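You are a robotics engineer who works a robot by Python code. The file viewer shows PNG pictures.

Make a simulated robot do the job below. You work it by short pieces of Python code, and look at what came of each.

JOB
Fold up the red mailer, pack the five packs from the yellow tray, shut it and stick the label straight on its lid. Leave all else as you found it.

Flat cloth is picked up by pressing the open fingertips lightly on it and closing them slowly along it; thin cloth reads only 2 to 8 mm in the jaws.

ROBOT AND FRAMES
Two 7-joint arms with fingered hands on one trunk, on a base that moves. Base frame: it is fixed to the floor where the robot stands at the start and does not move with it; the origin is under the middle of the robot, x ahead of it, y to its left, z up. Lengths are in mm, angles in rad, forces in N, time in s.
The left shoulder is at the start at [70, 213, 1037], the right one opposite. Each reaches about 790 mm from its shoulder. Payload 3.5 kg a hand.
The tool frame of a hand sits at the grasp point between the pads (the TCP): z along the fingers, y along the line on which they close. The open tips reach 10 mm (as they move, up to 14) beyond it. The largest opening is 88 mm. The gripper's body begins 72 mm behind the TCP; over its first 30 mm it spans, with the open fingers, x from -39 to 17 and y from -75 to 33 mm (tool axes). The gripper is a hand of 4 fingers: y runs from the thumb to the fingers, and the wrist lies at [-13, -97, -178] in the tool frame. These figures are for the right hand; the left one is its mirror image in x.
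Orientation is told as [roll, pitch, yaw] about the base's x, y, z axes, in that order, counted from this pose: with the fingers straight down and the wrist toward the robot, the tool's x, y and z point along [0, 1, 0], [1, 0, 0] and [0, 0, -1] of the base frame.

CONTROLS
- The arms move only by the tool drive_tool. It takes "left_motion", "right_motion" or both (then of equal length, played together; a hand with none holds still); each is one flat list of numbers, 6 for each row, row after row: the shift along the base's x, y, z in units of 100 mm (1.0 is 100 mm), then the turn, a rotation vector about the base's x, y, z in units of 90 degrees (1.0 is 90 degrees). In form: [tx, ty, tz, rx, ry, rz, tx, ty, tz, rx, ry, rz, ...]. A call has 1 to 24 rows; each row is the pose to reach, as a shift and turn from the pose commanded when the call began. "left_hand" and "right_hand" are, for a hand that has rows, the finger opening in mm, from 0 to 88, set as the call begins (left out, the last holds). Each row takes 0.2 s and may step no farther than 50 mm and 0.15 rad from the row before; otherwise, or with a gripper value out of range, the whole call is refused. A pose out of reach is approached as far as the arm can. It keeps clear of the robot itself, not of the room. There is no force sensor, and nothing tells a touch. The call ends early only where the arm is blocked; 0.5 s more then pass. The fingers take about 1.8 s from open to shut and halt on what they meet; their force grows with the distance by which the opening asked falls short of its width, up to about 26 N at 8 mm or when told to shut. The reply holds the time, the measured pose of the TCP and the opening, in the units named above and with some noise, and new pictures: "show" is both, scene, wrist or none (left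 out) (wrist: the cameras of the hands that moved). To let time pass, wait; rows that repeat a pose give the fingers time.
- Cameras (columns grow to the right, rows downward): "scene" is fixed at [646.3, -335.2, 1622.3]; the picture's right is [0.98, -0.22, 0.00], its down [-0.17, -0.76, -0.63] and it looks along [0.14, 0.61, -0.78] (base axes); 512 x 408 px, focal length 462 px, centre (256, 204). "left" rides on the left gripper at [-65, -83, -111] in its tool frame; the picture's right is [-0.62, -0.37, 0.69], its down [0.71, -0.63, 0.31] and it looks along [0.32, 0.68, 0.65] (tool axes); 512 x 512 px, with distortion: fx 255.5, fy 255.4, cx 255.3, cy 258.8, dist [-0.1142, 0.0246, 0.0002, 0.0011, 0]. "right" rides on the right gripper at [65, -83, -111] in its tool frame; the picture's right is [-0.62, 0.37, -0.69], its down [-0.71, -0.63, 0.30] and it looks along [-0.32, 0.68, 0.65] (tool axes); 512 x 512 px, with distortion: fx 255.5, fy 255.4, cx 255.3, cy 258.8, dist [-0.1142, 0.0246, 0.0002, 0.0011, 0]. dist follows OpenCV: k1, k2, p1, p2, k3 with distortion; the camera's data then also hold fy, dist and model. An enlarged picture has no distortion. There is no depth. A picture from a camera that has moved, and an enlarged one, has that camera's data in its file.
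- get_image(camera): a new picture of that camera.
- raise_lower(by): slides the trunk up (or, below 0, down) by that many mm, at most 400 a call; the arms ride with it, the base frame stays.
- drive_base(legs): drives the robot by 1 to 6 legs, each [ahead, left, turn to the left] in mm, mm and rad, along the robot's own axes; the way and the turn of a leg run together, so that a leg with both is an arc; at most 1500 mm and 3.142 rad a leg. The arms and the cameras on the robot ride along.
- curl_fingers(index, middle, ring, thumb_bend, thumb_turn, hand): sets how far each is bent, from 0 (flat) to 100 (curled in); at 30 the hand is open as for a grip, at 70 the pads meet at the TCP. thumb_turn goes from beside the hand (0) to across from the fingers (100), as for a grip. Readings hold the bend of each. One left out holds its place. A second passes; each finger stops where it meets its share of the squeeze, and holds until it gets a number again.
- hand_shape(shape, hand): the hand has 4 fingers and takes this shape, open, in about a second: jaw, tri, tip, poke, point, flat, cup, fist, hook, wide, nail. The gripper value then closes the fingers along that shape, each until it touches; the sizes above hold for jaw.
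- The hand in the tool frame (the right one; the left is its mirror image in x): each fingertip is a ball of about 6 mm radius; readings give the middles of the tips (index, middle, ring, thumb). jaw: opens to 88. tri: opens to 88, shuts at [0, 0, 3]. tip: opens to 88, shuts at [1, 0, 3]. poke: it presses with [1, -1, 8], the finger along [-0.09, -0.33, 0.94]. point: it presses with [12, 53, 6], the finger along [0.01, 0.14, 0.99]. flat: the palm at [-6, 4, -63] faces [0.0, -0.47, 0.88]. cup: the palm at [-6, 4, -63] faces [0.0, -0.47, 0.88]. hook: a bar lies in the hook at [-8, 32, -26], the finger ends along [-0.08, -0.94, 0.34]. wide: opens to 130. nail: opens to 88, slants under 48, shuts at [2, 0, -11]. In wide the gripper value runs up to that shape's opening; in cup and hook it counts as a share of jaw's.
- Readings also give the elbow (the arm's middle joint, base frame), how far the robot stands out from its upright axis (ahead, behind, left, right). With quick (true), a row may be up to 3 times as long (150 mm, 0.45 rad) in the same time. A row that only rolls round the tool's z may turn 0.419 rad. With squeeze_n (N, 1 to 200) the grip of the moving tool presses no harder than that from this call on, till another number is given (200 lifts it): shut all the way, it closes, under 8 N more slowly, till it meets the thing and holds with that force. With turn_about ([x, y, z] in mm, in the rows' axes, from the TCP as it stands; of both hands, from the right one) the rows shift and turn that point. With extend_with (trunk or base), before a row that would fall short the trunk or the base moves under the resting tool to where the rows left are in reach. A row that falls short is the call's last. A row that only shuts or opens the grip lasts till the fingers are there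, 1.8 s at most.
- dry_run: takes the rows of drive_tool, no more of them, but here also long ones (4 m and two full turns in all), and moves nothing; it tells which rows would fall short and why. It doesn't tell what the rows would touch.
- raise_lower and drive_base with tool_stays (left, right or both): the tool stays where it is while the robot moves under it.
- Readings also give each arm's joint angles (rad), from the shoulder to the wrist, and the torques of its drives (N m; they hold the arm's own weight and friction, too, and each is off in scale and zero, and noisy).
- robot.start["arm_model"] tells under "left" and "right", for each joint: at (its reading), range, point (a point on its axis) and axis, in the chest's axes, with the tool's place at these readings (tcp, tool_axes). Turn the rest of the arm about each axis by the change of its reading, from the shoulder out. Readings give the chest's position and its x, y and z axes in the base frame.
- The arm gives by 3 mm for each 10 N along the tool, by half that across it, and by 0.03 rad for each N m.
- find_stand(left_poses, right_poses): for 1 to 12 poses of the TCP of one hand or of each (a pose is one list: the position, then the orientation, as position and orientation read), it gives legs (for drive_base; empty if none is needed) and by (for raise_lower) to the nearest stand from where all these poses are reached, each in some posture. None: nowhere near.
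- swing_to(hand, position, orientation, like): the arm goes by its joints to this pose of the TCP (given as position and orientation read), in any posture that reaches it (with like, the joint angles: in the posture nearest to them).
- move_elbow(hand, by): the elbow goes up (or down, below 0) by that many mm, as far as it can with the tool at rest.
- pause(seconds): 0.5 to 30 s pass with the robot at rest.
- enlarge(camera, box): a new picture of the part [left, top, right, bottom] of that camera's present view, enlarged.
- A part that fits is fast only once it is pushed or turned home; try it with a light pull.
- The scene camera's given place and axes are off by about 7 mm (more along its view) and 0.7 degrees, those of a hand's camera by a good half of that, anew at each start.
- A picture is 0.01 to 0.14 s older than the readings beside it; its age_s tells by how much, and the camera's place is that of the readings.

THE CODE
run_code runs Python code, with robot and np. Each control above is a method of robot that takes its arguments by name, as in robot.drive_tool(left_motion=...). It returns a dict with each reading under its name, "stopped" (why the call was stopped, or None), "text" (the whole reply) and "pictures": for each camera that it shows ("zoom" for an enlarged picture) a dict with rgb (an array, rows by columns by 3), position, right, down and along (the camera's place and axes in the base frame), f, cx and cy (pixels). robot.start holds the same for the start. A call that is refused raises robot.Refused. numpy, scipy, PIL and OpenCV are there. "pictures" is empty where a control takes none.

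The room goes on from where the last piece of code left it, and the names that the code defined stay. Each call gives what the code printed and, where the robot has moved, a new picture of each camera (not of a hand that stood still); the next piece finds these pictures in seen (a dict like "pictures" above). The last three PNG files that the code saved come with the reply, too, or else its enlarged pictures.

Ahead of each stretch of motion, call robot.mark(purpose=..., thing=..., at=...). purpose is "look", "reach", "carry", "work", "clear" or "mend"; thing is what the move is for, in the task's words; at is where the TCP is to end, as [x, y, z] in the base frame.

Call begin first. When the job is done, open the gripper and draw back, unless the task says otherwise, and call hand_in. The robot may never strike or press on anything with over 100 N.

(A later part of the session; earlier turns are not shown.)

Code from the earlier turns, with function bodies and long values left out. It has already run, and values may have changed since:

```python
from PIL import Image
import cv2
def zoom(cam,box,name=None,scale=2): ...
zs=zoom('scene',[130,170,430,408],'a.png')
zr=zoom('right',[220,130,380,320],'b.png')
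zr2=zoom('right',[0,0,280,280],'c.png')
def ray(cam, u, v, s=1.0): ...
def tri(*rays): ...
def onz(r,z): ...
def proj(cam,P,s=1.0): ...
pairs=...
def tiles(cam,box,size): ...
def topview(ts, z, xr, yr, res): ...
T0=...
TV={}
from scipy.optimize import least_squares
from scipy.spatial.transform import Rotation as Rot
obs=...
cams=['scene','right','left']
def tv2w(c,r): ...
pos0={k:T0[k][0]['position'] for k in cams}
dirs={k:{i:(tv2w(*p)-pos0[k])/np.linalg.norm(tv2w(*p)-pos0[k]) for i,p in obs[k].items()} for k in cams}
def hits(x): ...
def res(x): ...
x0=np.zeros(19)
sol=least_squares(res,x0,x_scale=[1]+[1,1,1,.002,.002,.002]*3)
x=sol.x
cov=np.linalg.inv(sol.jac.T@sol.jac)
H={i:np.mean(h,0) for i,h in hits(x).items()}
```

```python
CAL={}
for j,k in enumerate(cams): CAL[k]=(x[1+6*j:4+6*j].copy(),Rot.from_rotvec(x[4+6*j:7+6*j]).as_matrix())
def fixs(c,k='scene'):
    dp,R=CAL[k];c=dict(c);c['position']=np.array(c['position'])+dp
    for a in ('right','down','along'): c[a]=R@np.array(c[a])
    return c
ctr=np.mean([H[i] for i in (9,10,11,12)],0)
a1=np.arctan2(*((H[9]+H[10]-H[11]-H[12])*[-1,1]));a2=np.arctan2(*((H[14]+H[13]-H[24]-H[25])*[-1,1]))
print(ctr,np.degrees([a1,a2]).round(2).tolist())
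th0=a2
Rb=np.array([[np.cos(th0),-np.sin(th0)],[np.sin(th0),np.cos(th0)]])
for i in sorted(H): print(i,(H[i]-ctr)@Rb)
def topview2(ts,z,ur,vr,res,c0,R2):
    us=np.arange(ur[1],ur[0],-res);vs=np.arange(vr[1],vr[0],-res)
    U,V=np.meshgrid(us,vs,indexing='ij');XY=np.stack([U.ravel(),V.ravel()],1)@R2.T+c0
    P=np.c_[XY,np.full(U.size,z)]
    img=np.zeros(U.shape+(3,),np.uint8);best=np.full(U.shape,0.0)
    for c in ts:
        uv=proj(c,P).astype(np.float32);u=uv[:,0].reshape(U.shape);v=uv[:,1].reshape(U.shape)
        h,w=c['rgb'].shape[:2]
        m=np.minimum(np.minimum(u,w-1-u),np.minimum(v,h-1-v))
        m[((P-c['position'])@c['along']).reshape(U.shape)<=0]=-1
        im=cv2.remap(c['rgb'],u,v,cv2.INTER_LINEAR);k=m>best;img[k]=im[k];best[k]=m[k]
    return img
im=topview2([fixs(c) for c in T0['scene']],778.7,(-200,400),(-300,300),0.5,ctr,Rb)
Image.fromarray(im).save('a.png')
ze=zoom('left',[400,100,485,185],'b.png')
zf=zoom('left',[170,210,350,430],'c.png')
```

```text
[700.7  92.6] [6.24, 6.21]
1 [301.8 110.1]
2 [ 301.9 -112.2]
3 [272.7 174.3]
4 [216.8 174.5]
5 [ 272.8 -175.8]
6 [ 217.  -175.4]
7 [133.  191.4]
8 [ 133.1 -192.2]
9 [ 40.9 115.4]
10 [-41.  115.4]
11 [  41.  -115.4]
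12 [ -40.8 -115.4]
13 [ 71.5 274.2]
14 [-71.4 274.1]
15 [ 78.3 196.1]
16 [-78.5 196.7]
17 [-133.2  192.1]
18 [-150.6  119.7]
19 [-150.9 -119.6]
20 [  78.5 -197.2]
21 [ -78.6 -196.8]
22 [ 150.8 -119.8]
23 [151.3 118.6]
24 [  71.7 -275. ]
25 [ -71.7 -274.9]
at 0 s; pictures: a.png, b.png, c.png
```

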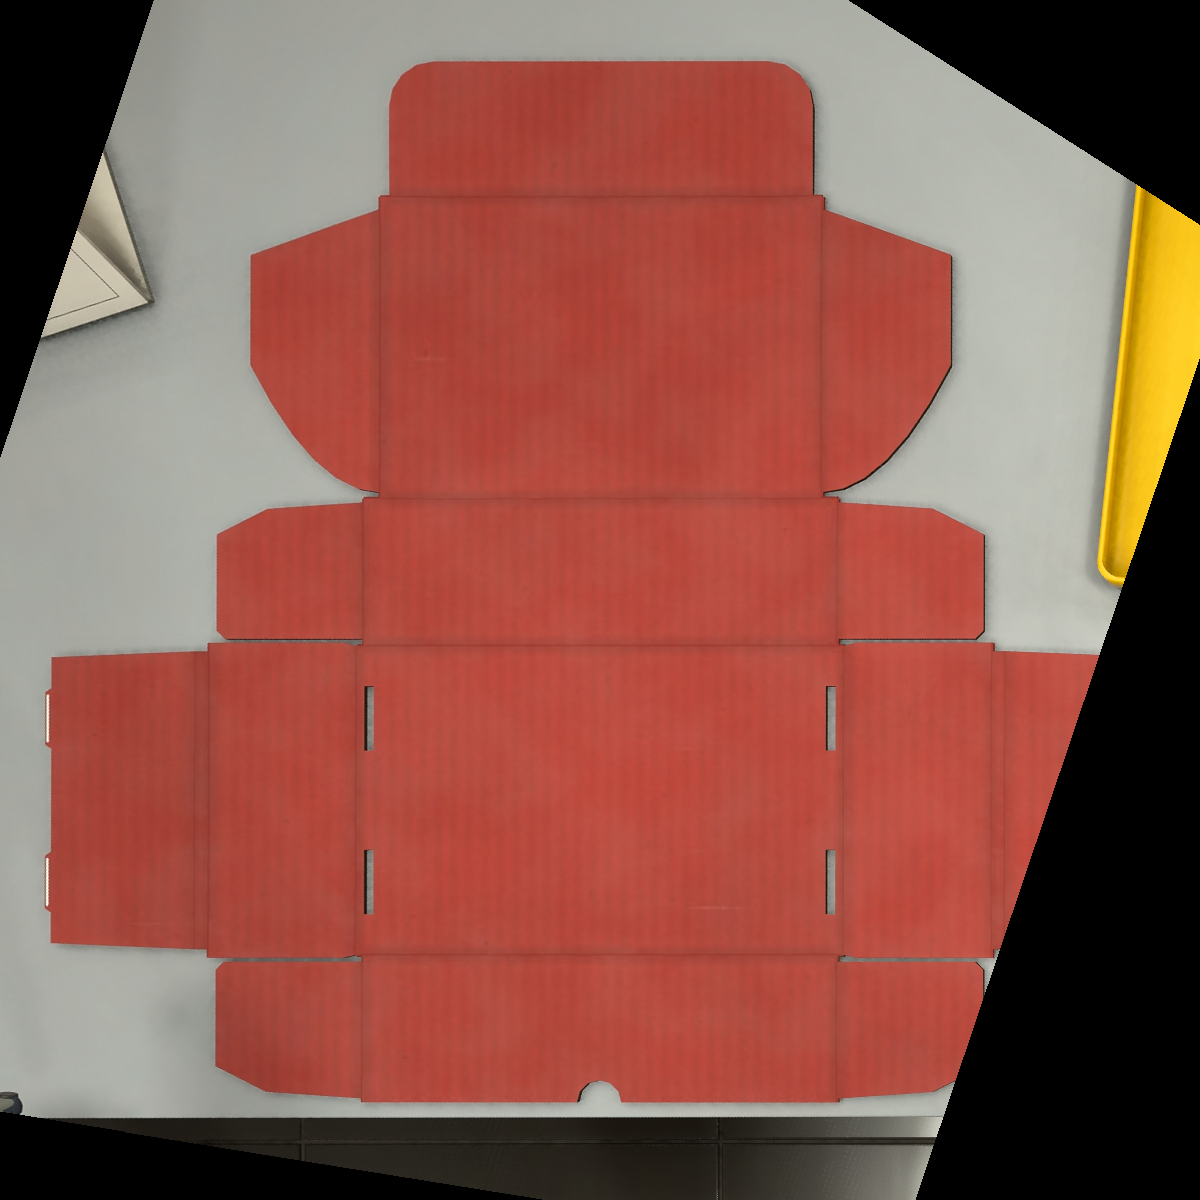

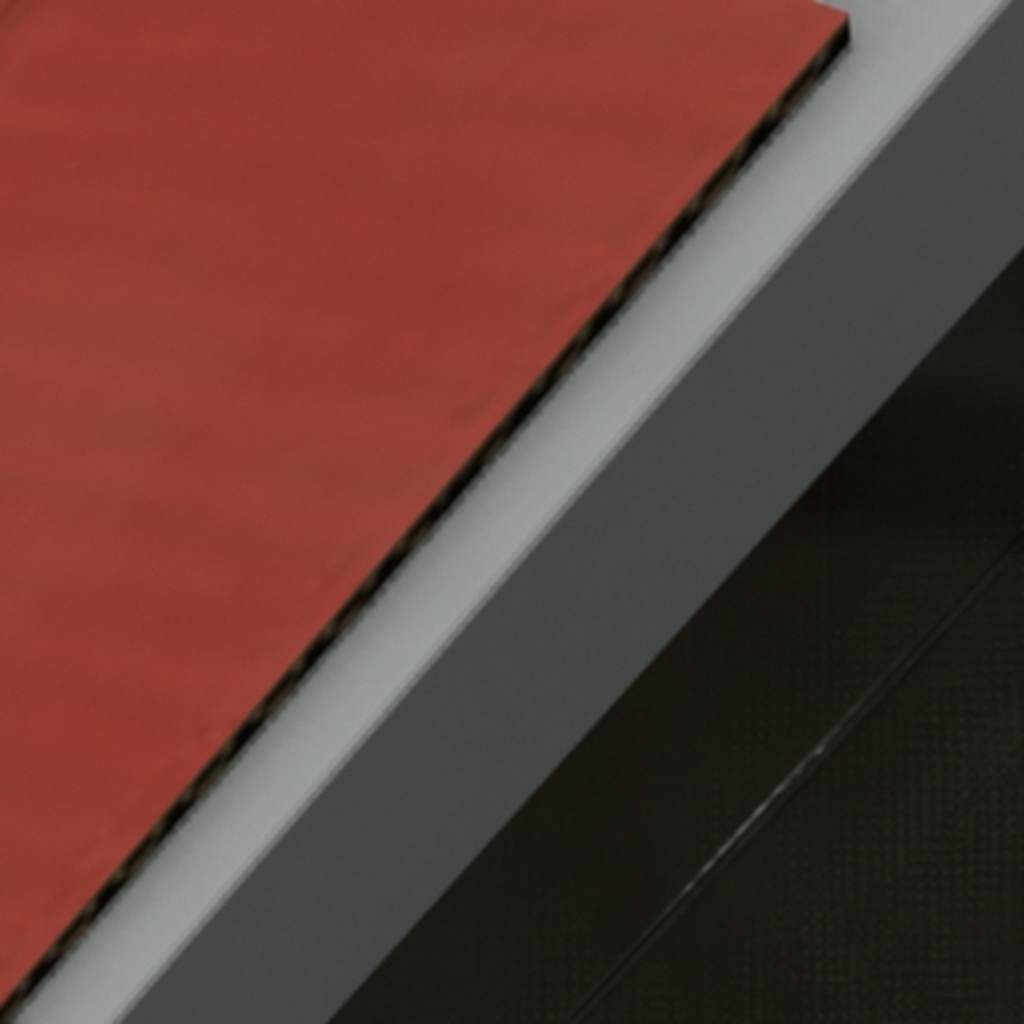

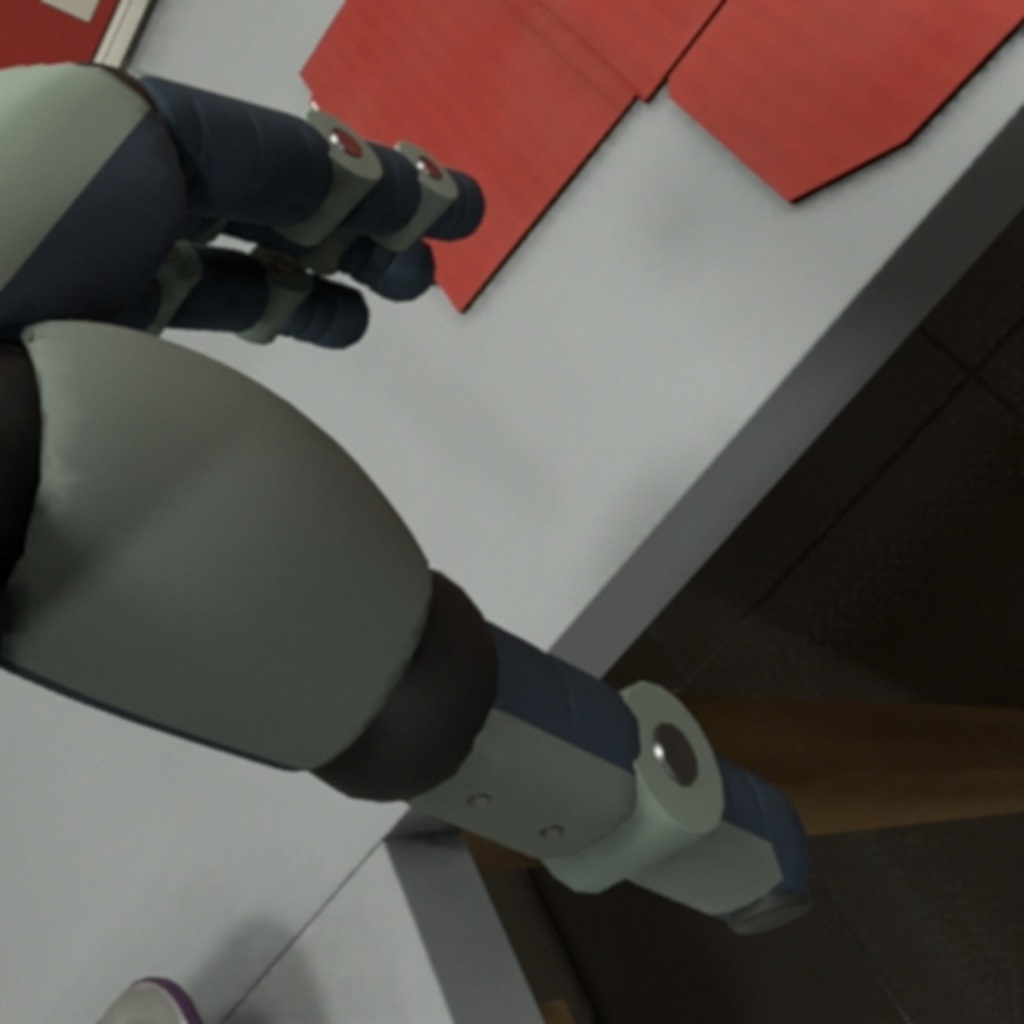

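```python
za=zoom('right',[175,320,260,405],'a.png')
zb=zoom('right',[250,205,335,290],'b.png')
zc=zoom('scene',[62,150,147,218],'c.png')
```

```text
at 0 s; pictures: a.png, b.png, c.png
```

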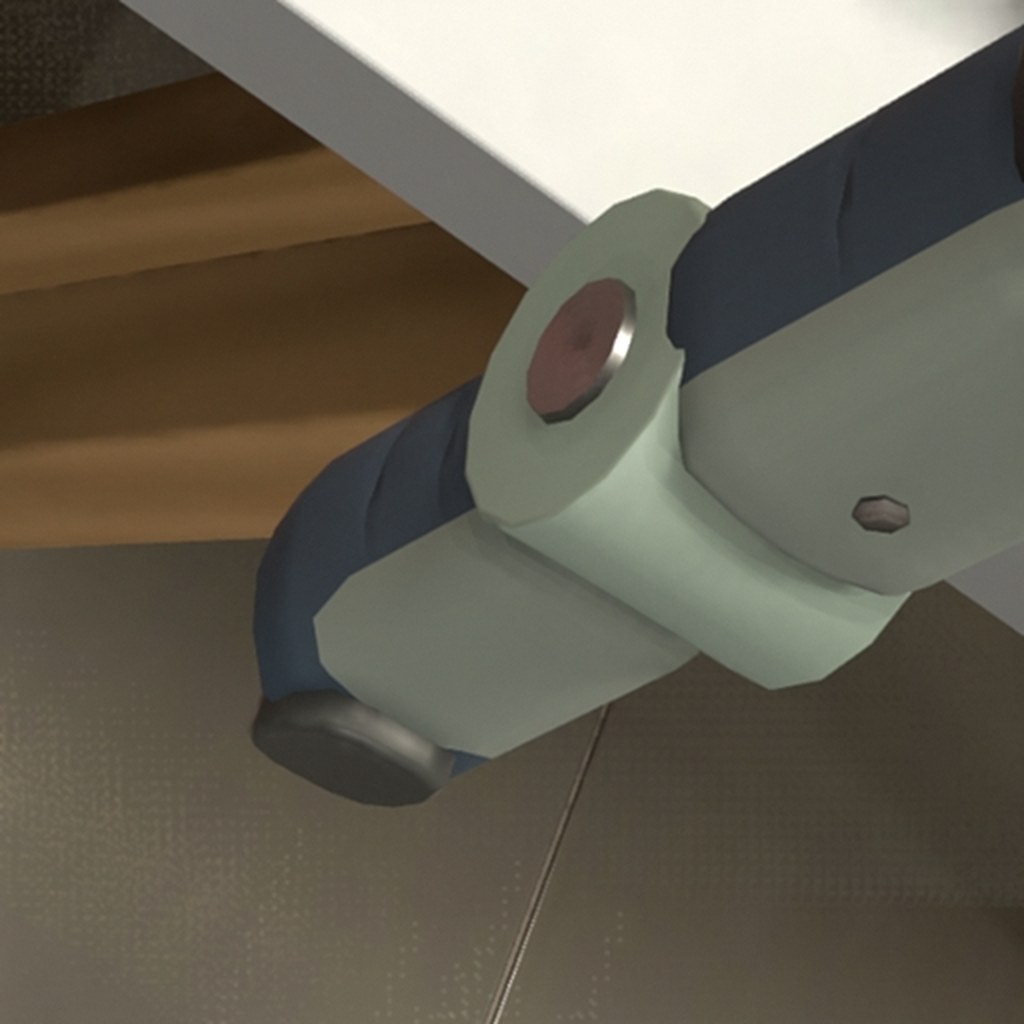

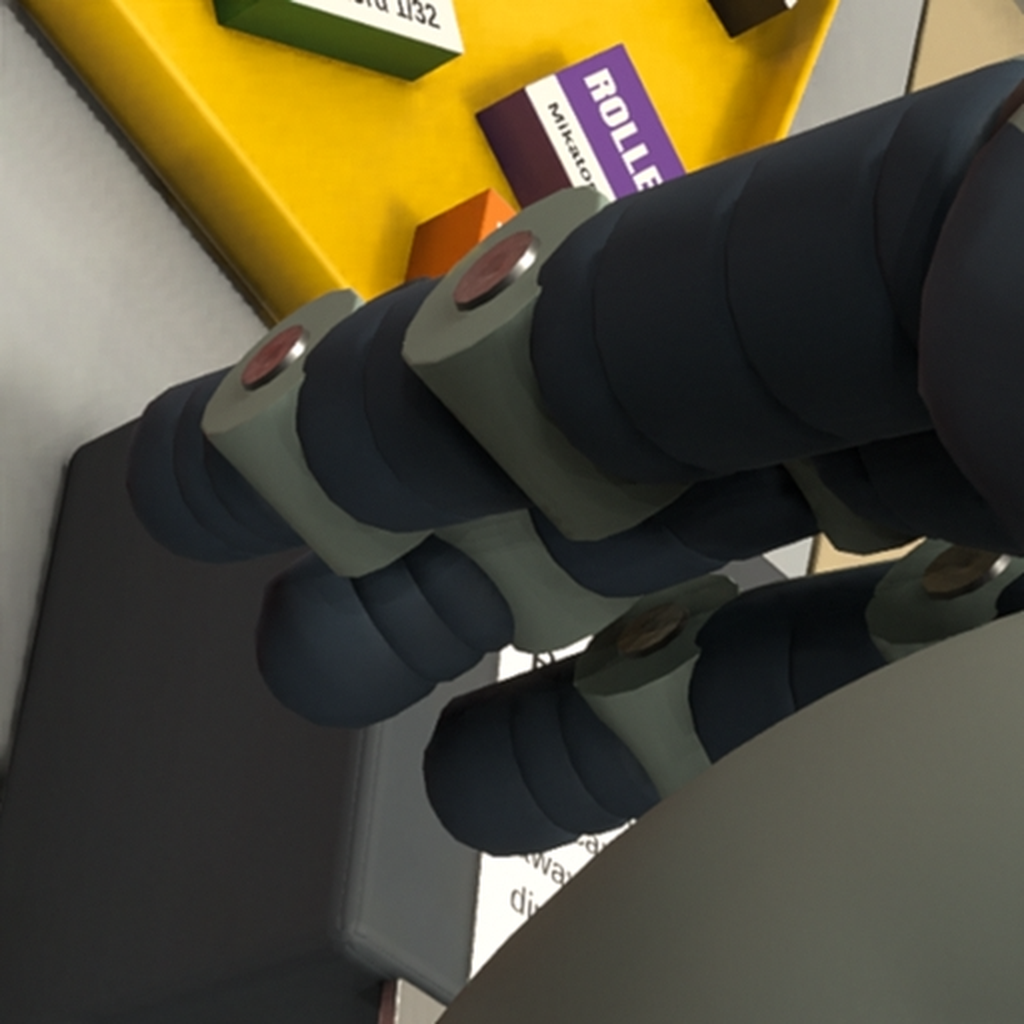

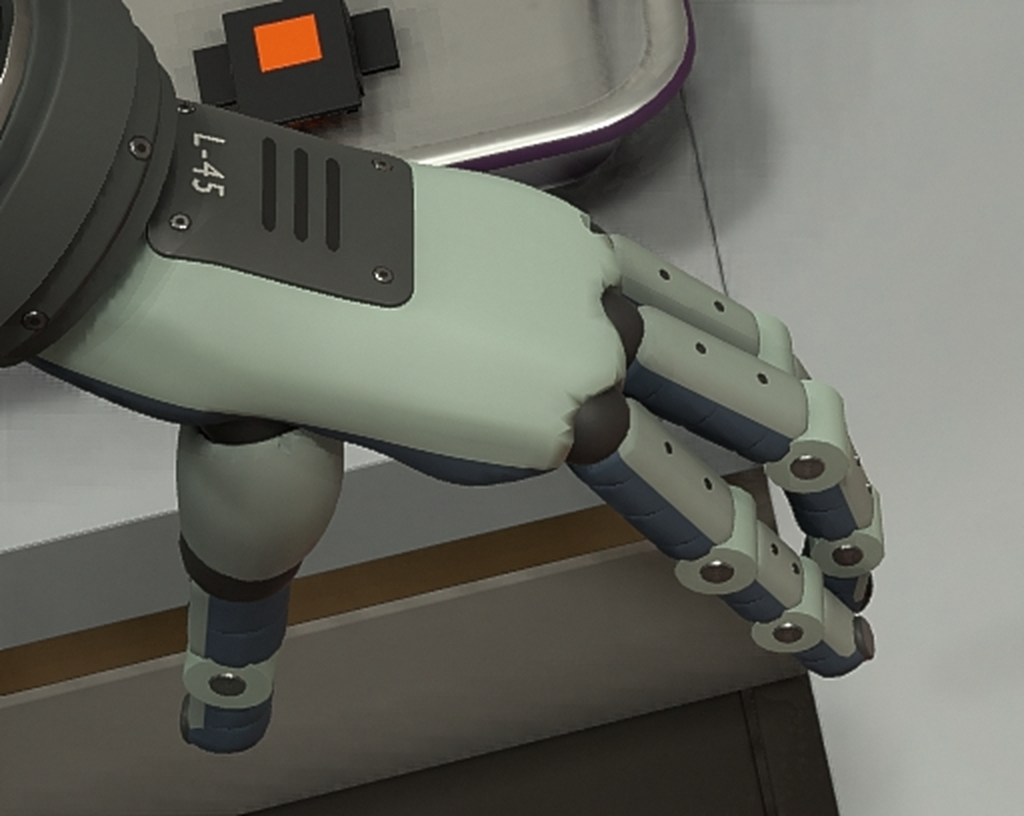

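```python
R0=np.array([[0,1,0],[1,0,0],[0,0,-1]],float).T   # columns: tool x,y,z
def rpy2R(o): return Rot.from_euler('xyz',o).as_matrix()@R0
def R2rpy(R): return Rot.from_matrix(R@R0.T).as_euler('xyz')
S=robot.start
def pose(r,h): return np.array(r[h+'_position']),rpy2R(r[h+'_orientation'])
pL,RL=pose(S,'left')
zf=zoom('left',[170,210,350,430])
for n,a,b in [('PIP',(716,572),(347,143)),('DIP',(788,632),(428,168)),('tIP',(227,684),(676,755))]:
    p,e=tri(ray(fixs(zc),*a,2),ray(zf,*b,2)); print(n,RL.T@(p-pL),e)
    p,e=tri(ray(zc,*a,2),ray(zf,*b,2)); print('  raw',RL.T@(p-pL),e)
im=cv2.resize(zc['rgb'],None,fx=2,fy=2)
for t in S['left_fingertips']:
    for c,col in ((fixs(zc),(255,0,0)),(zc,(0,255,0))):
        u=proj(c,pL+RL@np.array(t),2)[0];cv2.circle(im,(int(u[0]),int(u[1])),34,col,1)
Image.fromarray(im).save('a.png')
im=cv2.resize(zf['rgb'],None,fx=2,fy=2)
for t in S['left_fingertips']:
    P=pL+RL@np.array(t);u=proj(zf,P,2)[0];d=(P-zf['position'])@zf['along'];cv2.circle(im,(int(u[0]),int(u[1])),int(6*zf['f']*2/d),(255,0,0),1)
Image.fromarray(im).save('b.png')
zd=zoom('scene',[0,100,150,220],'c.png')
print(proj(zd,S['pictures']['left']['position'],2))
```

```text
PIP [ -7.7  40.7 -25. ] [0.7, 0.7]
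  raw [ -6.5  34.3 -33.8] [6.6, 6.6]
DIP [-6.  48.2 -4.7] [0.8, 0.8]
  raw [ -5.1  41.5 -14.5] [6.4, 6.4]
tIP [  1.4 -44.   -5.9] [1.0, 1.0]
  raw [ -4.9 -48.3 -25.3] [6.0, 6.0]
[[312.7 743.7]]
at 0 s; pictures: a.png, b.png, c.png
```

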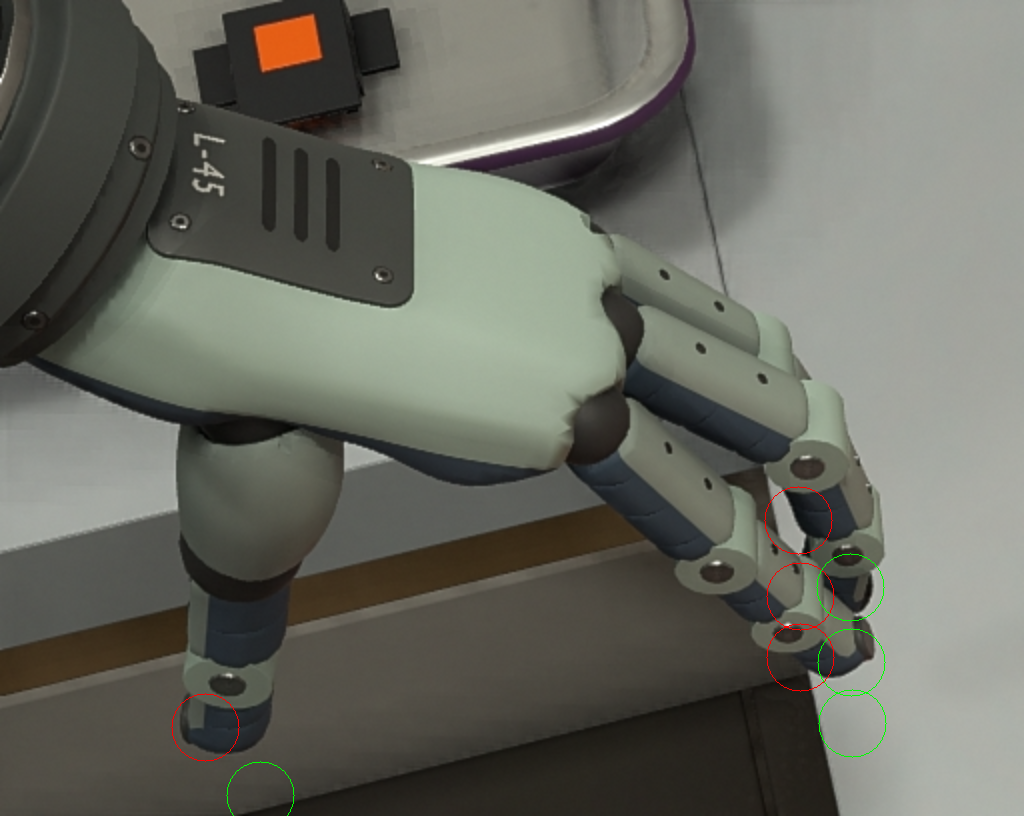

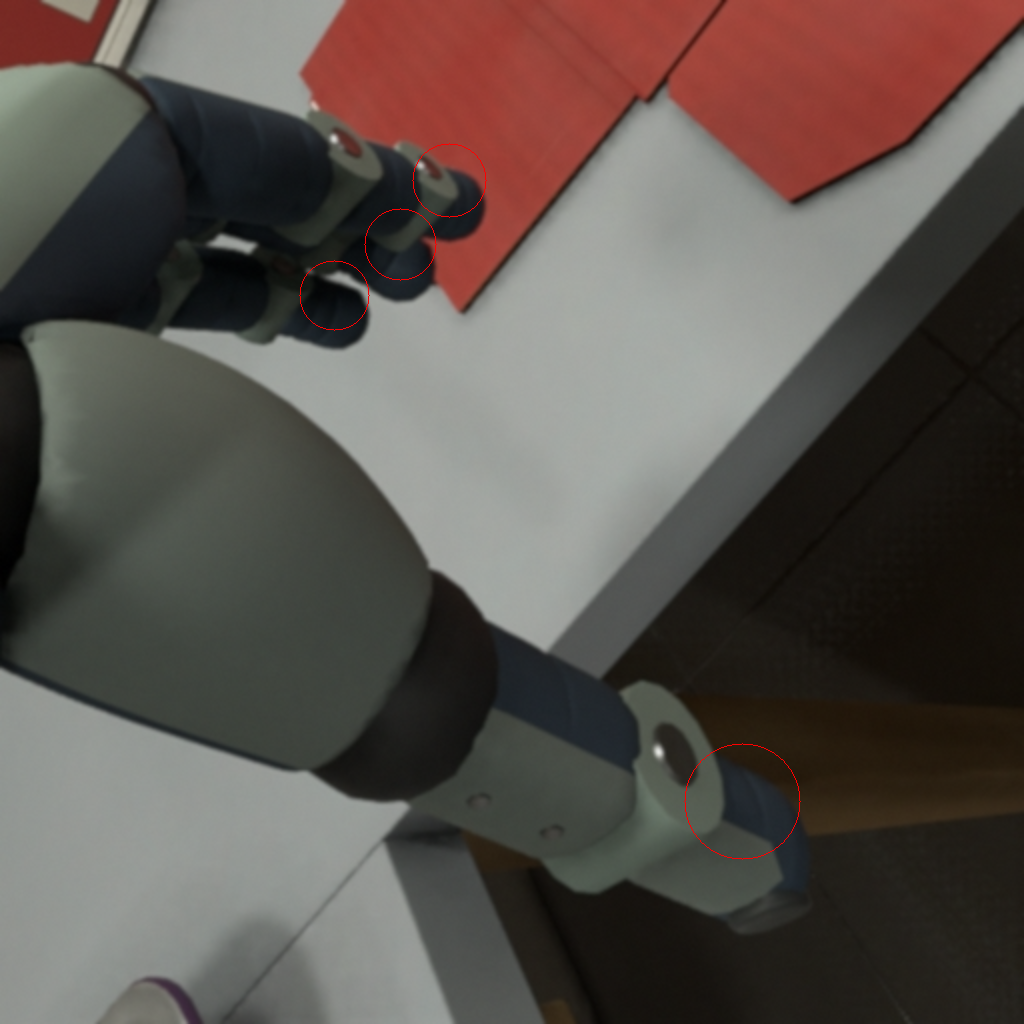

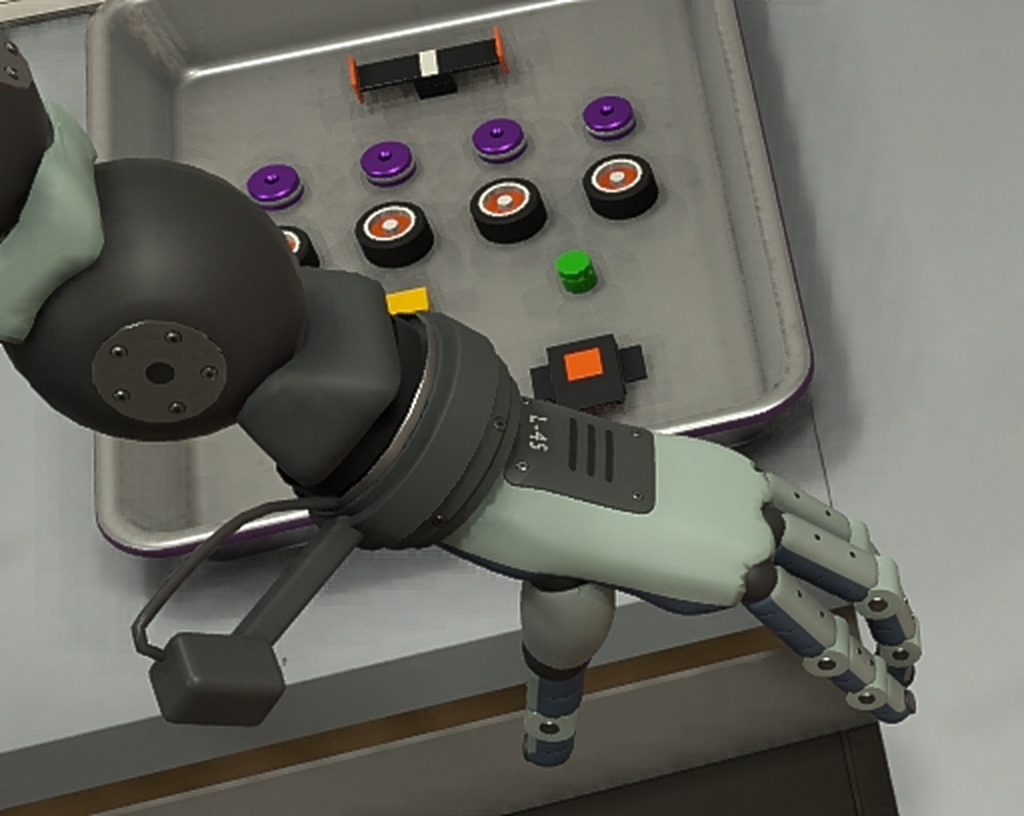

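```python
pR,RR=pose(S,'right')
tipobs=[('scene',zc,(838,645),pL+RL@np.array(S['left_fingertips'][0])),('scene',zc,(229,718),pL+RL@np.array(S['left_fingertips'][3])),
('left',zf,(448,204),pL+RL@np.array(S['left_fingertips'][0])),('left',zf,(400,266),pL+RL@np.array(S['left_fingertips'][1])),('left',zf,(335,315),pL+RL@np.array(S['left_fingertips'][2])),('left',zf,(748,848),pL+RL@np.array(S['left_fingertips'][3])),
('right',zb,(218,470),pR+RR@np.array(S['right_fingertips'][0])),('right',zb,(343,641),pR+RR@np.array(S['right_fingertips'][1])),('right',zb,(508,772),pR+RR@np.array(S['right_fingertips'][2])),('right',za,(392,612),pR+RR@np.array(S['right_fingertips'][3]))]
def res2(x,show=False):
    r=list(res(x))
    for k,c,uv,P in tipobs:
        j=cams.index(k);o,d=ray(c,*uv,2);o=o+x[1+6*j:4+6*j];d=Rot.from_rotvec(x[4+6*j:7+6*j]).apply(d)
        e=np.cross(P-o,d);r+=list(e/0.8)
        if show: print(k,e)
    return np.array(r)
sol=least_squares(res2,x,x_scale=[1]+[1,1,1,.002,.002,.002]*3)
x=sol.x;cov=np.linalg.inv(sol.jac.T@sol.jac);res2(x,True)
print('z',x[0],np.sqrt(cov[0,0]),sol.cost)
for j,k in enumerate(cams): 
    print(k,x[1+6*j:4+6*j],np.degrees(x[4+6*j:7+6*j]).round(2).tolist())
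    CAL[k]=(x[1+6*j:4+6*j].copy(),Rot.from_rotvec(x[4+6*j:7+6*j]).as_matrix())
H={i:np.mean(h,0) for i,h in hits(x).items()}
ctr=np.mean([H[i] for i in (9,10,11,12)],0);th0=np.arctan2(*((H[14]+H[13]-H[24]-H[25])*[-1,1]))
print(ctr,np.degrees(th0),np.linalg.norm(H[9]-H[11]))
# hand-camera corrections in the camera's own axes
HC={}
for k in ('left','right'):
    c=T0[k][0];M=np.array([c['right'],c['down'],c['along']]).T
    HC[k]=(M.T@CAL[k][0],M.T@CAL[k][1]@M)
def fix(c,k):
    if k=='scene': return fixs(c)
    c=dict(c);M=np.array([c['right'],c['down'],c['along']]).T
    c['position']=np.array(c['position'])+M@HC[k][0];M=M@HC[k][1]
    c['right'],c['down'],c['along']=M.T
    return c
AM=S['arm_model']
def fk(h,q,full=False):
    m=AM[h];R=np.eye(3);t=np.zeros(3);pts=[];axs=[]
    for i in range(7):
        a=np.array(m['axis'][i]);a=a/np.linalg.norm(a);p=np.array(m['point'][i])
        pts.append(R@p+t);axs.append(R@a)
        Ri=Rot.from_rotvec(a*(q[i]-m['at'][i])).as_matrix()
        t=t+R@(p-Ri@p);R=R@Ri
    P=R@np.array(m['tcp'])+t;Rt=R@np.array(m['tool_axes']).T
    return (P,Rt,np.array(pts),np.array(axs)) if full else (P,Rt)
for n,a,b in [('PIP',(716,572),(347,143)),('DIP',(788,632),(428,168)),('tIP',(227,684),(676,755))]:
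    p,e=tri(ray(fixs(zc),*a,2),ray(fix(zf,'left'),*b,2)); print(n,RL.T@(p-pL),e)
o,d=ray(fixs(zc),598,425,2);o=RL.T@(o-pL);d=RL.T@d
for xx in (-6,-9,-12): print('MCP',o+d*(xx-o[0])/d[0])
```

```text
scene [-0.2 -1.4 -1.1]
scene [-0.4  0.1  0.2]
left [ 0.3 -0.3  0.2]
left [ 0.2 -0.2  0.1]
left [ 0.  -0.1 -0.1]
left [-0.4  1.   0.5]
right [ 0.  -0.3  0.2]
right [-0.1 -0.1 -0. ]
right [-0.1 -0.4  0.3]
right [ 0.6  1.  -0.4]
z 783.5038658995778 0.8286242575087606 29.416360689757273
scene [ 3.6  2.1 -8.2] [-0.58, 0.04, 0.2]
right [-7.2 -1.9  2.4] [0.15, 0.03, 0.11]
left [ 2.7 -3.2  1.8] [-0.16, 0.02, 0.42]
[695.5  90.2] 6.393339135809913 228.38985666114704
PIP [-13.3  37.2 -30.2] [0.2, 0.2]
DIP [-11.6  44.7 -10.4] [0.1, 0.1]
tIP [ -7.8 -45.1 -15.7] [0.2, 0.2]
MCP [ -6.  26. -62.]
MCP [ -9.   26.7 -65.3]
MCP [-12.   27.4 -68.5]
at 0 s; pictures: none, as the robot has not moved
```

```python
ZB=783.5; TH=2.2; ZT=ZB-TH
Rb=np.array([[np.cos(th0),-np.sin(th0)],[np.sin(th0),np.cos(th0)]])
RT=Rot.from_euler('z',th0).as_matrix(); OT=np.array([ctr[0],ctr[1],ZT])
def w2t(p): return (np.asarray(p)-OT)@RT
def t2w(p): return np.asarray(p,float)@RT.T+OT
c=fix(zr,'right')
for n,uv in [('pr near',(222,877)),('pr far',(272,615)),('pr b',(362,958)),('tray fl',(190,345)),('tray f2',(355,555))]:
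    print(n,w2t(onz(ray(c,*uv,2),ZT)))
for n,uv in [('tray rim fl',(205,312)),('tray rim bl',(410,95)),('tray rim br',(610,385))]:
    print(n,w2t(onz(ray(c,*uv,2),ZT+20)))
b=onz(ray(c,222,877,2),ZT)
for hh in (40,60,80,100,120,140): print(hh,proj(c,b+[0,0,hh],2))
for n,uv in [('green',(380,385)),('blue',(480,280)),('black',(585,380)),('purple',(505,480)),('orange',(455,510))]:
    print(n,w2t(onz(ray(c,*uv,2),ZT+22)))
c=fixs(S['pictures']['scene'])
for n,uv in [('card1',(305,182)),('card2',(208,93)),('card3',(361,150))]: print(n,w2t(onz(ray(c,*uv),ZT)))
print('left bench corner',w2t(onz(ray(fix(zf,'left'),385,838,2),ZT)),w2t(onz(ray(c,0,210),ZT)))
print('robot',w2t([0,0,0]),'L',w2t(pL),'R',w2t(pR))
zq=zoom('right',[230,230,512,512],'a.png')
```

```text
pr near [ -67.4 -359.     0. ]
pr far [  36.3 -336.3    0. ]
pr b [ -54.1 -424.8    0. ]
tray fl [ 109.  -256.4    0. ]
tray f2 [  96.1 -359.8    0. ]
tray rim fl [ 102.2 -248.5   20. ]
tray rim bl [ 349.1 -276.1   20. ]
tray rim br [ 332.5 -456.7   20. ]
40 [[311.2 848.8]]
60 [[360.3 833. ]]
80 [[412.8 816.1]]
100 [[469.3 797.9]]
120 [[530.1 778.3]]
140 [[595.8 757.2]]
green [ 156.2 -325.9   22. ]
blue [ 283.5 -352.8   22. ]
black [ 308.  -436.1   22. ]
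purple [ 184.1 -404.4   22. ]
orange [ 138.  -383.3   22. ]
card1 [250.7 229.2   0. ]
card2 [118.3 624.1   0. ]
card3 [425.5 282.8   0. ]
left bench corner [-157.6  368.9    0. ] [-436.2  372.5    0. ]
robot [-701.2  -12.2 -781.3] L [-194.2  227.9   94.2] R [-209.5 -240.4  190.3]
at 0 s; pictures: a.png
```

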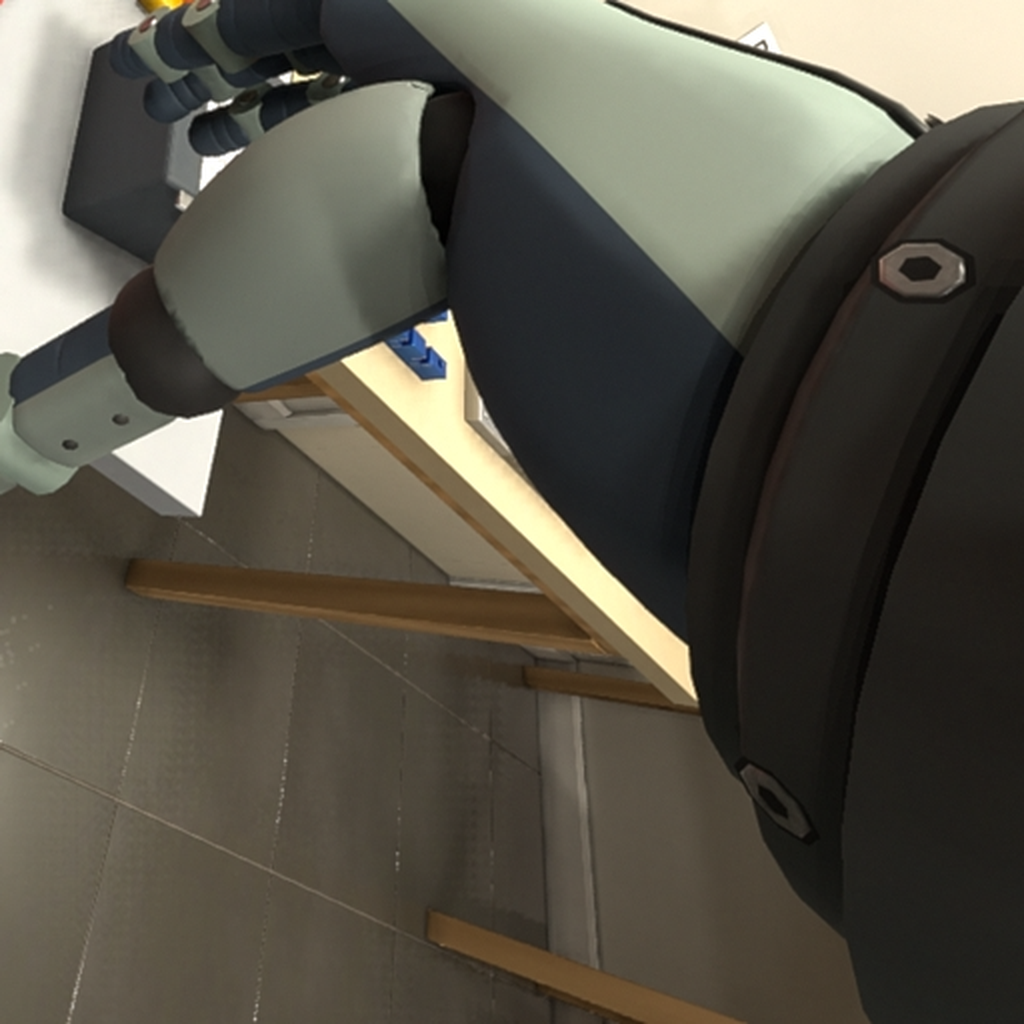

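```python
def U(v): v=np.array(v,float); return v/np.linalg.norm(v)
def Rzy(z,y):
    z=U(z);y=np.array(y,float);y=U(y-z*(y@z));return np.array([np.cross(y,z),y,z]).T
def Rx(a): return Rot.from_euler('x',a,degrees=True).as_matrix()
def Ry(a): return Rot.from_euler('y',a,degrees=True).as_matrix()
def Rz(a): return Rot.from_euler('z',a,degrees=True).as_matrix()
def ori(yaw=0,pitch=0,roll=0):
    # pitch>0: fingers lean toward +y of the tool (forward); roll about the tool's y
    return Rz(yaw)@Ry(-pitch)@Rx(roll)@R0
def ik(h,P,R,q0=None,w=0.02):
    lo,hi=np.array(AM[h]['range']).T
    q0=np.array(AM[h]['at']) if q0 is None else np.array(q0)
    q0=np.clip(q0,lo+1e-3,hi-1e-3);mid=(lo+hi)/2
    def f(q):
        p,r=fk(h,q)
        return np.r_[(p-P)/10,Rot.from_matrix(r@R.T).as_rotvec()*20,w*(q-q0),0.05*((q-mid)/(hi-lo)*2)**4]
    s=least_squares(f,q0,bounds=(lo,hi),max_nfev=60);q=s.x;p,r=fk(h,q)
    return q,np.linalg.norm(p-P),np.degrees(np.linalg.norm(Rot.from_matrix(r@R.T).as_rotvec())),np.minimum(q-lo,hi-q).min()
def test(h,pT,R,ur,vr=0,zc=1037.5,q0=None,name=''):
    P=np.array(pT,float)-[ur,vr,zc-ZT]
    q,e,a,m=ik(h,P,R,q0);el=fk(h,q,True)[2]
    print('%-10s e%.1f a%.1f m%.2f'%(name,e,a,m),np.round(q,2).tolist(),'elb',el[3]+[ur,vr,zc-ZT],'wr',el[5]+[ur,vr,zc-ZT])
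    return q
dn=U([0.58,0.81,0]);a=np.radians(20)
RP=Rzy(dn*np.cos(a)+[0,0,-np.sin(a)],[0,0,-1])
for ur in (-570,-600):
  for zc_ in (1037,1120):
    print(ur,zc_)
    q=test('right',np.array([80,-156,8])-RP@[-9,50,3],RP,ur,zc=zc_,name='nail')
    R2=Rzy([0.35,0.6,-0.7],[0.87,0,0.5]);test('right',[-100,-130,140],R2,ur,zc=zc_,q0=q,name='over')
    R3=ori(0,10);test('right',np.array([-245,-40,-8])-R3@[-9,90,-15],R3,ur,zc=zc_,name='front')
    R3=ori(0,45);test('right',np.array([-245,-40,-8])-R3@[0,-50,0],R3,ur,zc=zc_,name='frontT')
    test('right',[-105,-115,30],ori(90),ur,zc=zc_,name='side')
    test('left',[-115,0,9],ori(0),ur,zc=zc_,name='hold')
```

```text
-570 1037
nail       e0.0 a0.0 m0.86 [1.96, 0.46, 0.69, 1.22, 0.33, -0.56, 1.75] elb [-242.3 -328.   339.1] wr [   7.3 -251.2  207.8]
over       e0.0 a0.0 m0.10 [2.2, 1.24, 0.71, 2.41, -0.01, 0.52, -0.88] elb [-398.4 -486.4  305.1] wr [-244.9 -251.   214.5]
front      e31.0 a13.7 m0.00 [1.99, -0.4, 1.13, 2.51, 1.47, 0.39, 1.34] elb [-259.   -74.   351.4] wr [-386.   -36.9  148.8]
frontT     e44.3 a22.8 m0.00 [2.31, -0.4, 0.91, 2.5, 1.47, 0.65, 1.37] elb [-296.4  -77.   419.5] wr [-329.8  -65.8  180.1]
side       e0.0 a0.0 m0.59 [2.3, 0.19, 0.05, 1.77, -0.56, -0.53, -1.39] elb [-267.5 -268.1  427.9] wr [ -92.3 -211.8  207.9]
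hold       e0.0 a0.0 m0.28 [2.22, -0.12, 0.84, 1.99, 0.88, 0.27, 0.45] elb [-260.8  154.3  417.3] wr [-211.8   12.6  186.8]
-570 1120
nail       e0.0 a0.0 m0.84 [1.75, 0.44, 0.71, 1.12, 0.25, -0.48, 1.7] elb [-228.3 -321.5  368.3] wr [   7.3 -251.2  207.8]
over       e0.0 a0.0 m0.21 [2.06, 0.91, 0.25, 2.31, -0.75, 0.54, -1.17] elb [-325.9 -442.6  402.4] wr [-244.9 -251.   214.4]
front      e29.0 a15.4 m0.00 [1.64, -0.4, 0.79, 2.33, 1.47, 0.77, 1.28] elb [-238.3  -79.2  337.1] wr [-382.5  -58.1  143.9]
frontT     e18.3 a8.5 m0.00 [1.52, 0.06, 0.59, 2.26, 0.0, 2.01, -0.6] elb [-208.9 -216.   299.9] wr [-375.5  -68.7  105.5]
side       e0.0 a0.0 m0.57 [2.06, 0.17, 0.04, 1.68, -0.58, -0.41, -1.47] elb [-233.1 -261.9  452.2] wr [ -92.3 -211.8  207.9]
hold       e0.0 a0.0 m0.26 [1.93, -0.14, 0.79, 1.87, 0.93, 0.47, 0.4] elb [-225.   150.2  422. ] wr [-211.8   12.6  186.8]
-600 1037
nail       e0.0 a0.0 m0.78 [1.86, 0.38, 0.76, 0.97, 0.39, -0.67, 1.69] elb [-257.4 -304.8  316.8] wr [   7.3 -251.2  207.8]
over       e0.0 a0.0 m0.21 [2.36, 1.03, 0.45, 2.3, -0.21, 0.48, -0.8] elb [-399.1 -459.3  353.6] wr [-244.9 -251.   214.5]
front      e21.1 a10.2 m0.00 [2.01, -0.4, 1.06, 2.51, 1.47, 0.47, 1.36] elb [-289.8  -74.9  354.6] wr [-406.8  -46.   144.7]
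frontT     e37.8 a19.9 m0.00 [2.24, -0.4, 0.81, 2.41, 1.47, 0.74, 1.33] elb [-315.   -78.8  405.5] wr [-339.7  -67.   165.1]
side       e0.0 a0.0 m0.58 [2.23, 0.18, 0.06, 1.61, -0.6, -0.6, -1.32] elb [-285.6 -264.5  411.5] wr [ -92.3 -211.8  207.9]
hold       e0.0 a0.0 m0.28 [2.21, -0.12, 0.78, 1.88, 0.81, 0.23, 0.35] elb [-287.6  155.6  412.9] wr [-211.8   12.6  186.8]
-600 1120
nail       e0.0 a0.0 m0.75 [1.66, 0.35, 0.78, 0.86, 0.32, -0.61, 1.63] elb [-248.  -295.8  343.6] wr [   7.3 -251.2  207.8]
over       e0.0 a0.0 m0.32 [2.06, 0.86, 0.29, 2.2, -0.69, 0.51, -1.04] elb [-343.7 -430.6  409.2] wr [-244.9 -251.   214.5]
front      e22.2 a11.9 m0.00 [1.65, -0.4, 0.76, 2.28, 1.47, 0.79, 1.27] elb [-268.1  -79.7  340.7] wr [-400.6  -55.9  139.6]
frontT     e10.1 a4.6 m0.00 [1.51, 0.06, 0.6, 2.19, 0.0, 2.01, -0.6] elb [-239.  -215.   299.2] wr [-388.8  -61.5   96.1]
side       e0.0 a0.0 m0.56 [2.01, 0.16, 0.05, 1.52, -0.61, -0.49, -1.4] elb [-256.5 -258.6  436.5] wr [ -92.3 -211.8  207.9]
hold       e0.0 a0.0 m0.27 [1.93, -0.14, 0.75, 1.76, 0.84, 0.42, 0.29] elb [-254.2  153.   421.4] wr [-211.8   12.6  186.8]
at 0 s; pictures: none, as the robot has not moved
```

```python
from scipy.spatial.transform import Slerp
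from scipy.interpolate import PchipInterpolator
CMD={};LAST=dict(S)
def meas(h,r=None):
    p,R=pose(r or LAST,h);return w2t(p),RT.T@R
def tips(h,r=None):
    p,R=meas(h,r);return p+np.array((r or LAST)[h+'_fingertips'])@R.T
def sync(*hs):
    for h in hs or ('left','right'): CMD[h]=meas(h)
def upd(r):
    LAST.update({k:v for k,v in r.items() if k!='pictures'});return r
def rang(A,B): return np.linalg.norm(Rot.from_matrix(A@B.T).as_rotvec())
def path(h,wps,mm=35,rad=0.125,smooth=True,start=None):
    W=[start or CMD[h]]+[(np.array(p,float),R) for p,R in wps]
    s=[0]
    for a,b in zip(W[:-1],W[1:]): s.append(s[-1]+max(np.linalg.norm(a[0]-b[0])/mm,rang(a[1],b[1])/rad,1e-3))
    P=np.array([w[0] for w in W]);sl=Slerp(s,Rot.from_matrix([w[1] for w in W]))
    fp=PchipInterpolator(s,P) if smooth and len(W)>2 else (lambda t:np.stack([np.interp(t,s,P[:,i]) for i in range(3)],1))
    n=max(1,int(np.ceil(s[-1]-1e-6)))
    while True:
        t=np.linspace(0,s[-1],n+1);pp=fp(t)
        if np.linalg.norm(np.diff(pp,axis=0),axis=1).max()<49: break
        n+=1
    return list(zip(pp[1:],sl(np.clip(t[1:],0,s[-1])).as_matrix()))
def stretch(h,rows,n):
    if len(rows)==n: return rows
    W=[CMD[h]]+rows;s=np.arange(len(W));t=np.linspace(0,len(rows),n+1)[1:]
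    P=np.array([w[0] for w in W]);sl=Slerp(s,Rot.from_matrix([w[1] for w in W]))
    return list(zip(np.stack([np.interp(t,s,P[:,i]) for i in range(3)],1),sl(t).as_matrix()))
def flat(h,rows):
    p0,R0_=CMD[h];o=[]
    for p,R in rows: o+=list(RT@(p-p0)/100)+list(RT@Rot.from_matrix(R@R0_.T).as_rotvec()/(np.pi/2))
    return [float(v) for v in o]
def report(hs=('left','right')):
    for h in hs:
        p,R=meas(h);print(h,'p',p,'err',p-CMD[h][0],'aerr %.1f'%np.degrees(rang(R,CMD[h][1])),'w',LAST[h+'_gripper_width'],'q',np.round(LAST[h+'_joint angles'],2).tolist())
        print('   tips',tips(h).round(1).tolist(),'bend',LAST[h+'_bend'])
def run(L=None,R=None,lg=None,rg=None,quiet=False,**kw):
    d={h:v for h,v in (('left',L),('right',R)) if v}
    n=max(len(v) for v in d.values());d={h:stretch(h,v,n) for h,v in d.items()}
    k=int(np.ceil(n/24));cuts=np.linspace(0,n,k+1).round().astype(int)
    for i,(a,b) in enumerate(zip(cuts[:-1],cuts[1:])):
        args={h+'_motion':flat(h,v[a:b]) for h,v in d.items()}
        if i==0:
            if lg is not None: args['left_hand']=lg
            if rg is not None: args['right_hand']=rg
        r=upd(robot.drive_tool(**args,**kw))
        if r['stopped']:
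            print('STOPPED',r['stopped']);print(r['text']);sync(*d);report(d);raise RuntimeError('stopped')
        for h,v in d.items(): CMD[h]=v[b-1]
    if not quiet: report(d)
    return r
def dry(L=None,R=None):
    d={h:v for h,v in (('left',L),('right',R)) if v}
    n=max(len(v) for v in d.values());d={h:stretch(h,v,n) for h,v in d.items()}
    idx=np.unique(np.linspace(0,n-1,min(n,24)).round().astype(int))
    r=robot.dry_run(**{h+'_motion':flat(h,[v[i] for i in idx]) for h,v in d.items()});print(n,'rows:',r['text'])
def mark(purpose,thing,pT): robot.mark(purpose=purpose,thing=thing,at=[float(v) for v in t2w(pT)])
print(robot.get_image(camera='scene').keys())
sync()
for yaw in (30,45,60):
    R3=ori(yaw,0);test('right',np.array([-245,-60,-8])-R3@[-9,90,-15],R3,-600,name='front%d'%yaw)
    test('right',np.array([-150,-60,55])-R3@[-9,90,-15],R3,-600,name='front%d'%yaw)
mark('reach','red mailer',[-130,290,94])
r=upd(robot.drive_base(legs=[[100,18,0.111]]));print(r['text']);sync();report()
```

```text
dict_keys(['stopped', 'text', 'taken', 'pictures'])
front30    e45.3 a9.2 m0.00 [2.38, -0.4, 0.1, 2.51, -0.41, 0.65, -0.31] elb [-325.8  -95.6  433.1] wr [-338.  -136.3  145.4]
front30    e2.3 a0.6 m0.00 [2.64, -0.0, 0.22, 2.51, -0.13, 0.46, -0.39] elb [-367.2 -206.2  502.3] wr [-306.  -155.8  218.3]
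front45    e30.0 a7.0 m0.00 [2.25, -0.06, -0.2, 2.51, -0.78, 0.46, -1.15] elb [-285.8 -202.5  420.2] wr [-324.6 -199.4  143.9]
front45    e0.0 a0.0 m0.07 [2.59, 0.27, 0.13, 2.44, -0.19, 0.26, -0.89] elb [-359.6 -289.   485. ] wr [-279.5 -194.7  217.9]
front60    e8.3 a2.1 m0.00 [2.3, 0.17, -0.21, 2.51, -0.7, 0.29, -1.5] elb [-298.5 -269.2  429.3] wr [-320.8 -226.6  151.2]
front60    e0.0 a0.0 m0.22 [2.56, 0.28, -0.0, 2.29, -0.37, -0.02, -1.18] elb [-352.5 -294.7  477.4] wr [-240.2 -223.6  217.9]
t: 1.9
left_position: [540.8, 370.2, 875.0]
left_orientation: [0.001, 0.002, 0.112]
left_gripper_width: 87.7
left_shape: jaw
left_bend: [30.0, 30.0, 30.0, 30.0, 97.0]
left_fingertips: [[-5.6, 49.0, 1.7], [8.8, 49.4, 2.7], [23.2, 50.5, -0.4], [0.3, -49.6, 1.5]]
left_joint angles: [2.677, 0.007, -0.431, 2.176, -0.382, 0.101, -0.246]
left_joint torques: [11.17, -2.32, -0.97, -4.0, -0.11, 0.53, 0.04]
left_elbow: [297.4, 273.1, 1288.2]
right_position: [626.9, -90.0, 970.7]
right_orientation: [0.0, 0.003, 0.111]
right_gripper_width: 87.8
right_shape: jaw
right_bend: [30.0, 30.0, 30.0, 30.0, 97.0]
right_fingertips: [[5.5, 49.0, 2.0], [-9.2, 49.9, 3.5], [-23.0, 49.6, 0.0], [-0.2, -50.6, 1.3]]
right_joint angles: [2.899, -0.066, 0.051, 2.019, -0.002, -0.232, 0.086]
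right_joint torques: [8.71, 1.47, -0.1, -5.34, 0.03, 0.46, 0.02]
right_elbow: [286.9, -148.0, 1318.4]
trunk travel left (down, up): [-600.0, 240.0]
robot x, y, heading: [97.8, 21.0, 0.114]
stands out: [576.0, 265.0, 357.0, 269.0]
chest position: [100.6, 24.6, 1036.9]
chest axes: [[0.9938, 0.111, -0.0021], [-0.111, 0.9938, -0.0003], [0.0021, 0.0005, 1.0]]
left p [-122.6  295.5   93.7] err [0. 0. 0.] aerr 0.0 w 87.7 q [2.68, 0.01, -0.43, 2.18, -0.38, 0.1, -0.25]
   tips [[-73.6, 289.9, 91.9], [-73.2, 304.3, 90.9], [-72.1, 318.7, 94.0], [-172.2, 295.7, 92.3]] bend [30.0, 30.0, 30.0, 30.0, 97.0]
right p [ -88.2 -171.5  189.4] err [0. 0. 0.] aerr 0.0 w 87.8 q [2.9, -0.07, 0.05, 2.02, -0.0, -0.23, 0.09]
   tips [[-39.2, -166.0, 187.3], [-38.3, -180.7, 185.8], [-38.6, -194.5, 189.3], [-138.8, -171.6, 188.3]] bend [30.0, 30.0, 30.0, 30.0, 97.0]
at 2 s; pictures: scene, right, left
```

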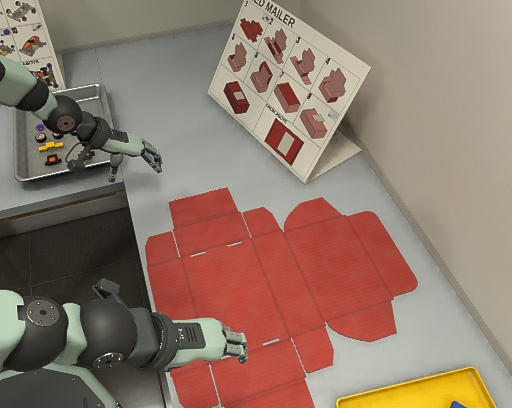

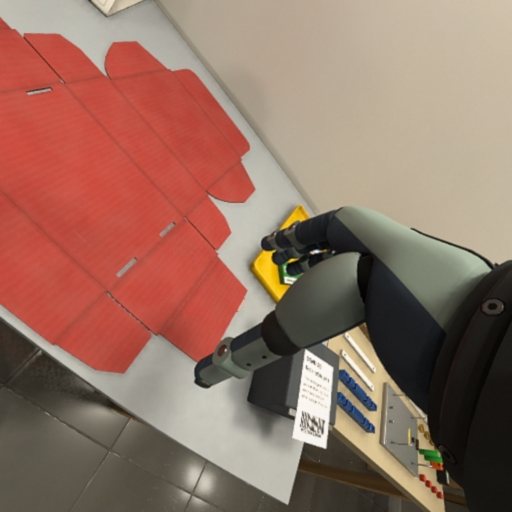

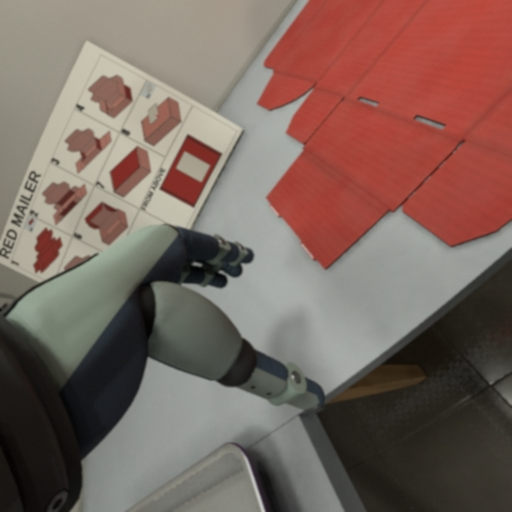

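```python
zlab=zoom('right',[235,325,365,455],'a.png');zlab=fix(zlab,'right')
zcard=zoom('left',[130,105,250,225],'b.png')
T1={'right':[fix(c,'right') for c in tiles('right',[0,0,270,380],110)],'left':[fix(c,'left') for c in tiles('left',[245,0,512,280],110)]}
ims=[topview2(t,ZB,(-200,400),(-300,300),0.5,ctr,Rb) for t in (T1['right'],T1['left'],[fixs(c) for c in T0['scene']])]
g=[cv2.cvtColor(i,cv2.COLOR_RGB2GRAY) for i in ims]
Image.fromarray(np.stack([i[...,1] for i in ims],2)).save('c.png')
```

```text
at 2 s; pictures: a.png, b.png, c.png
```

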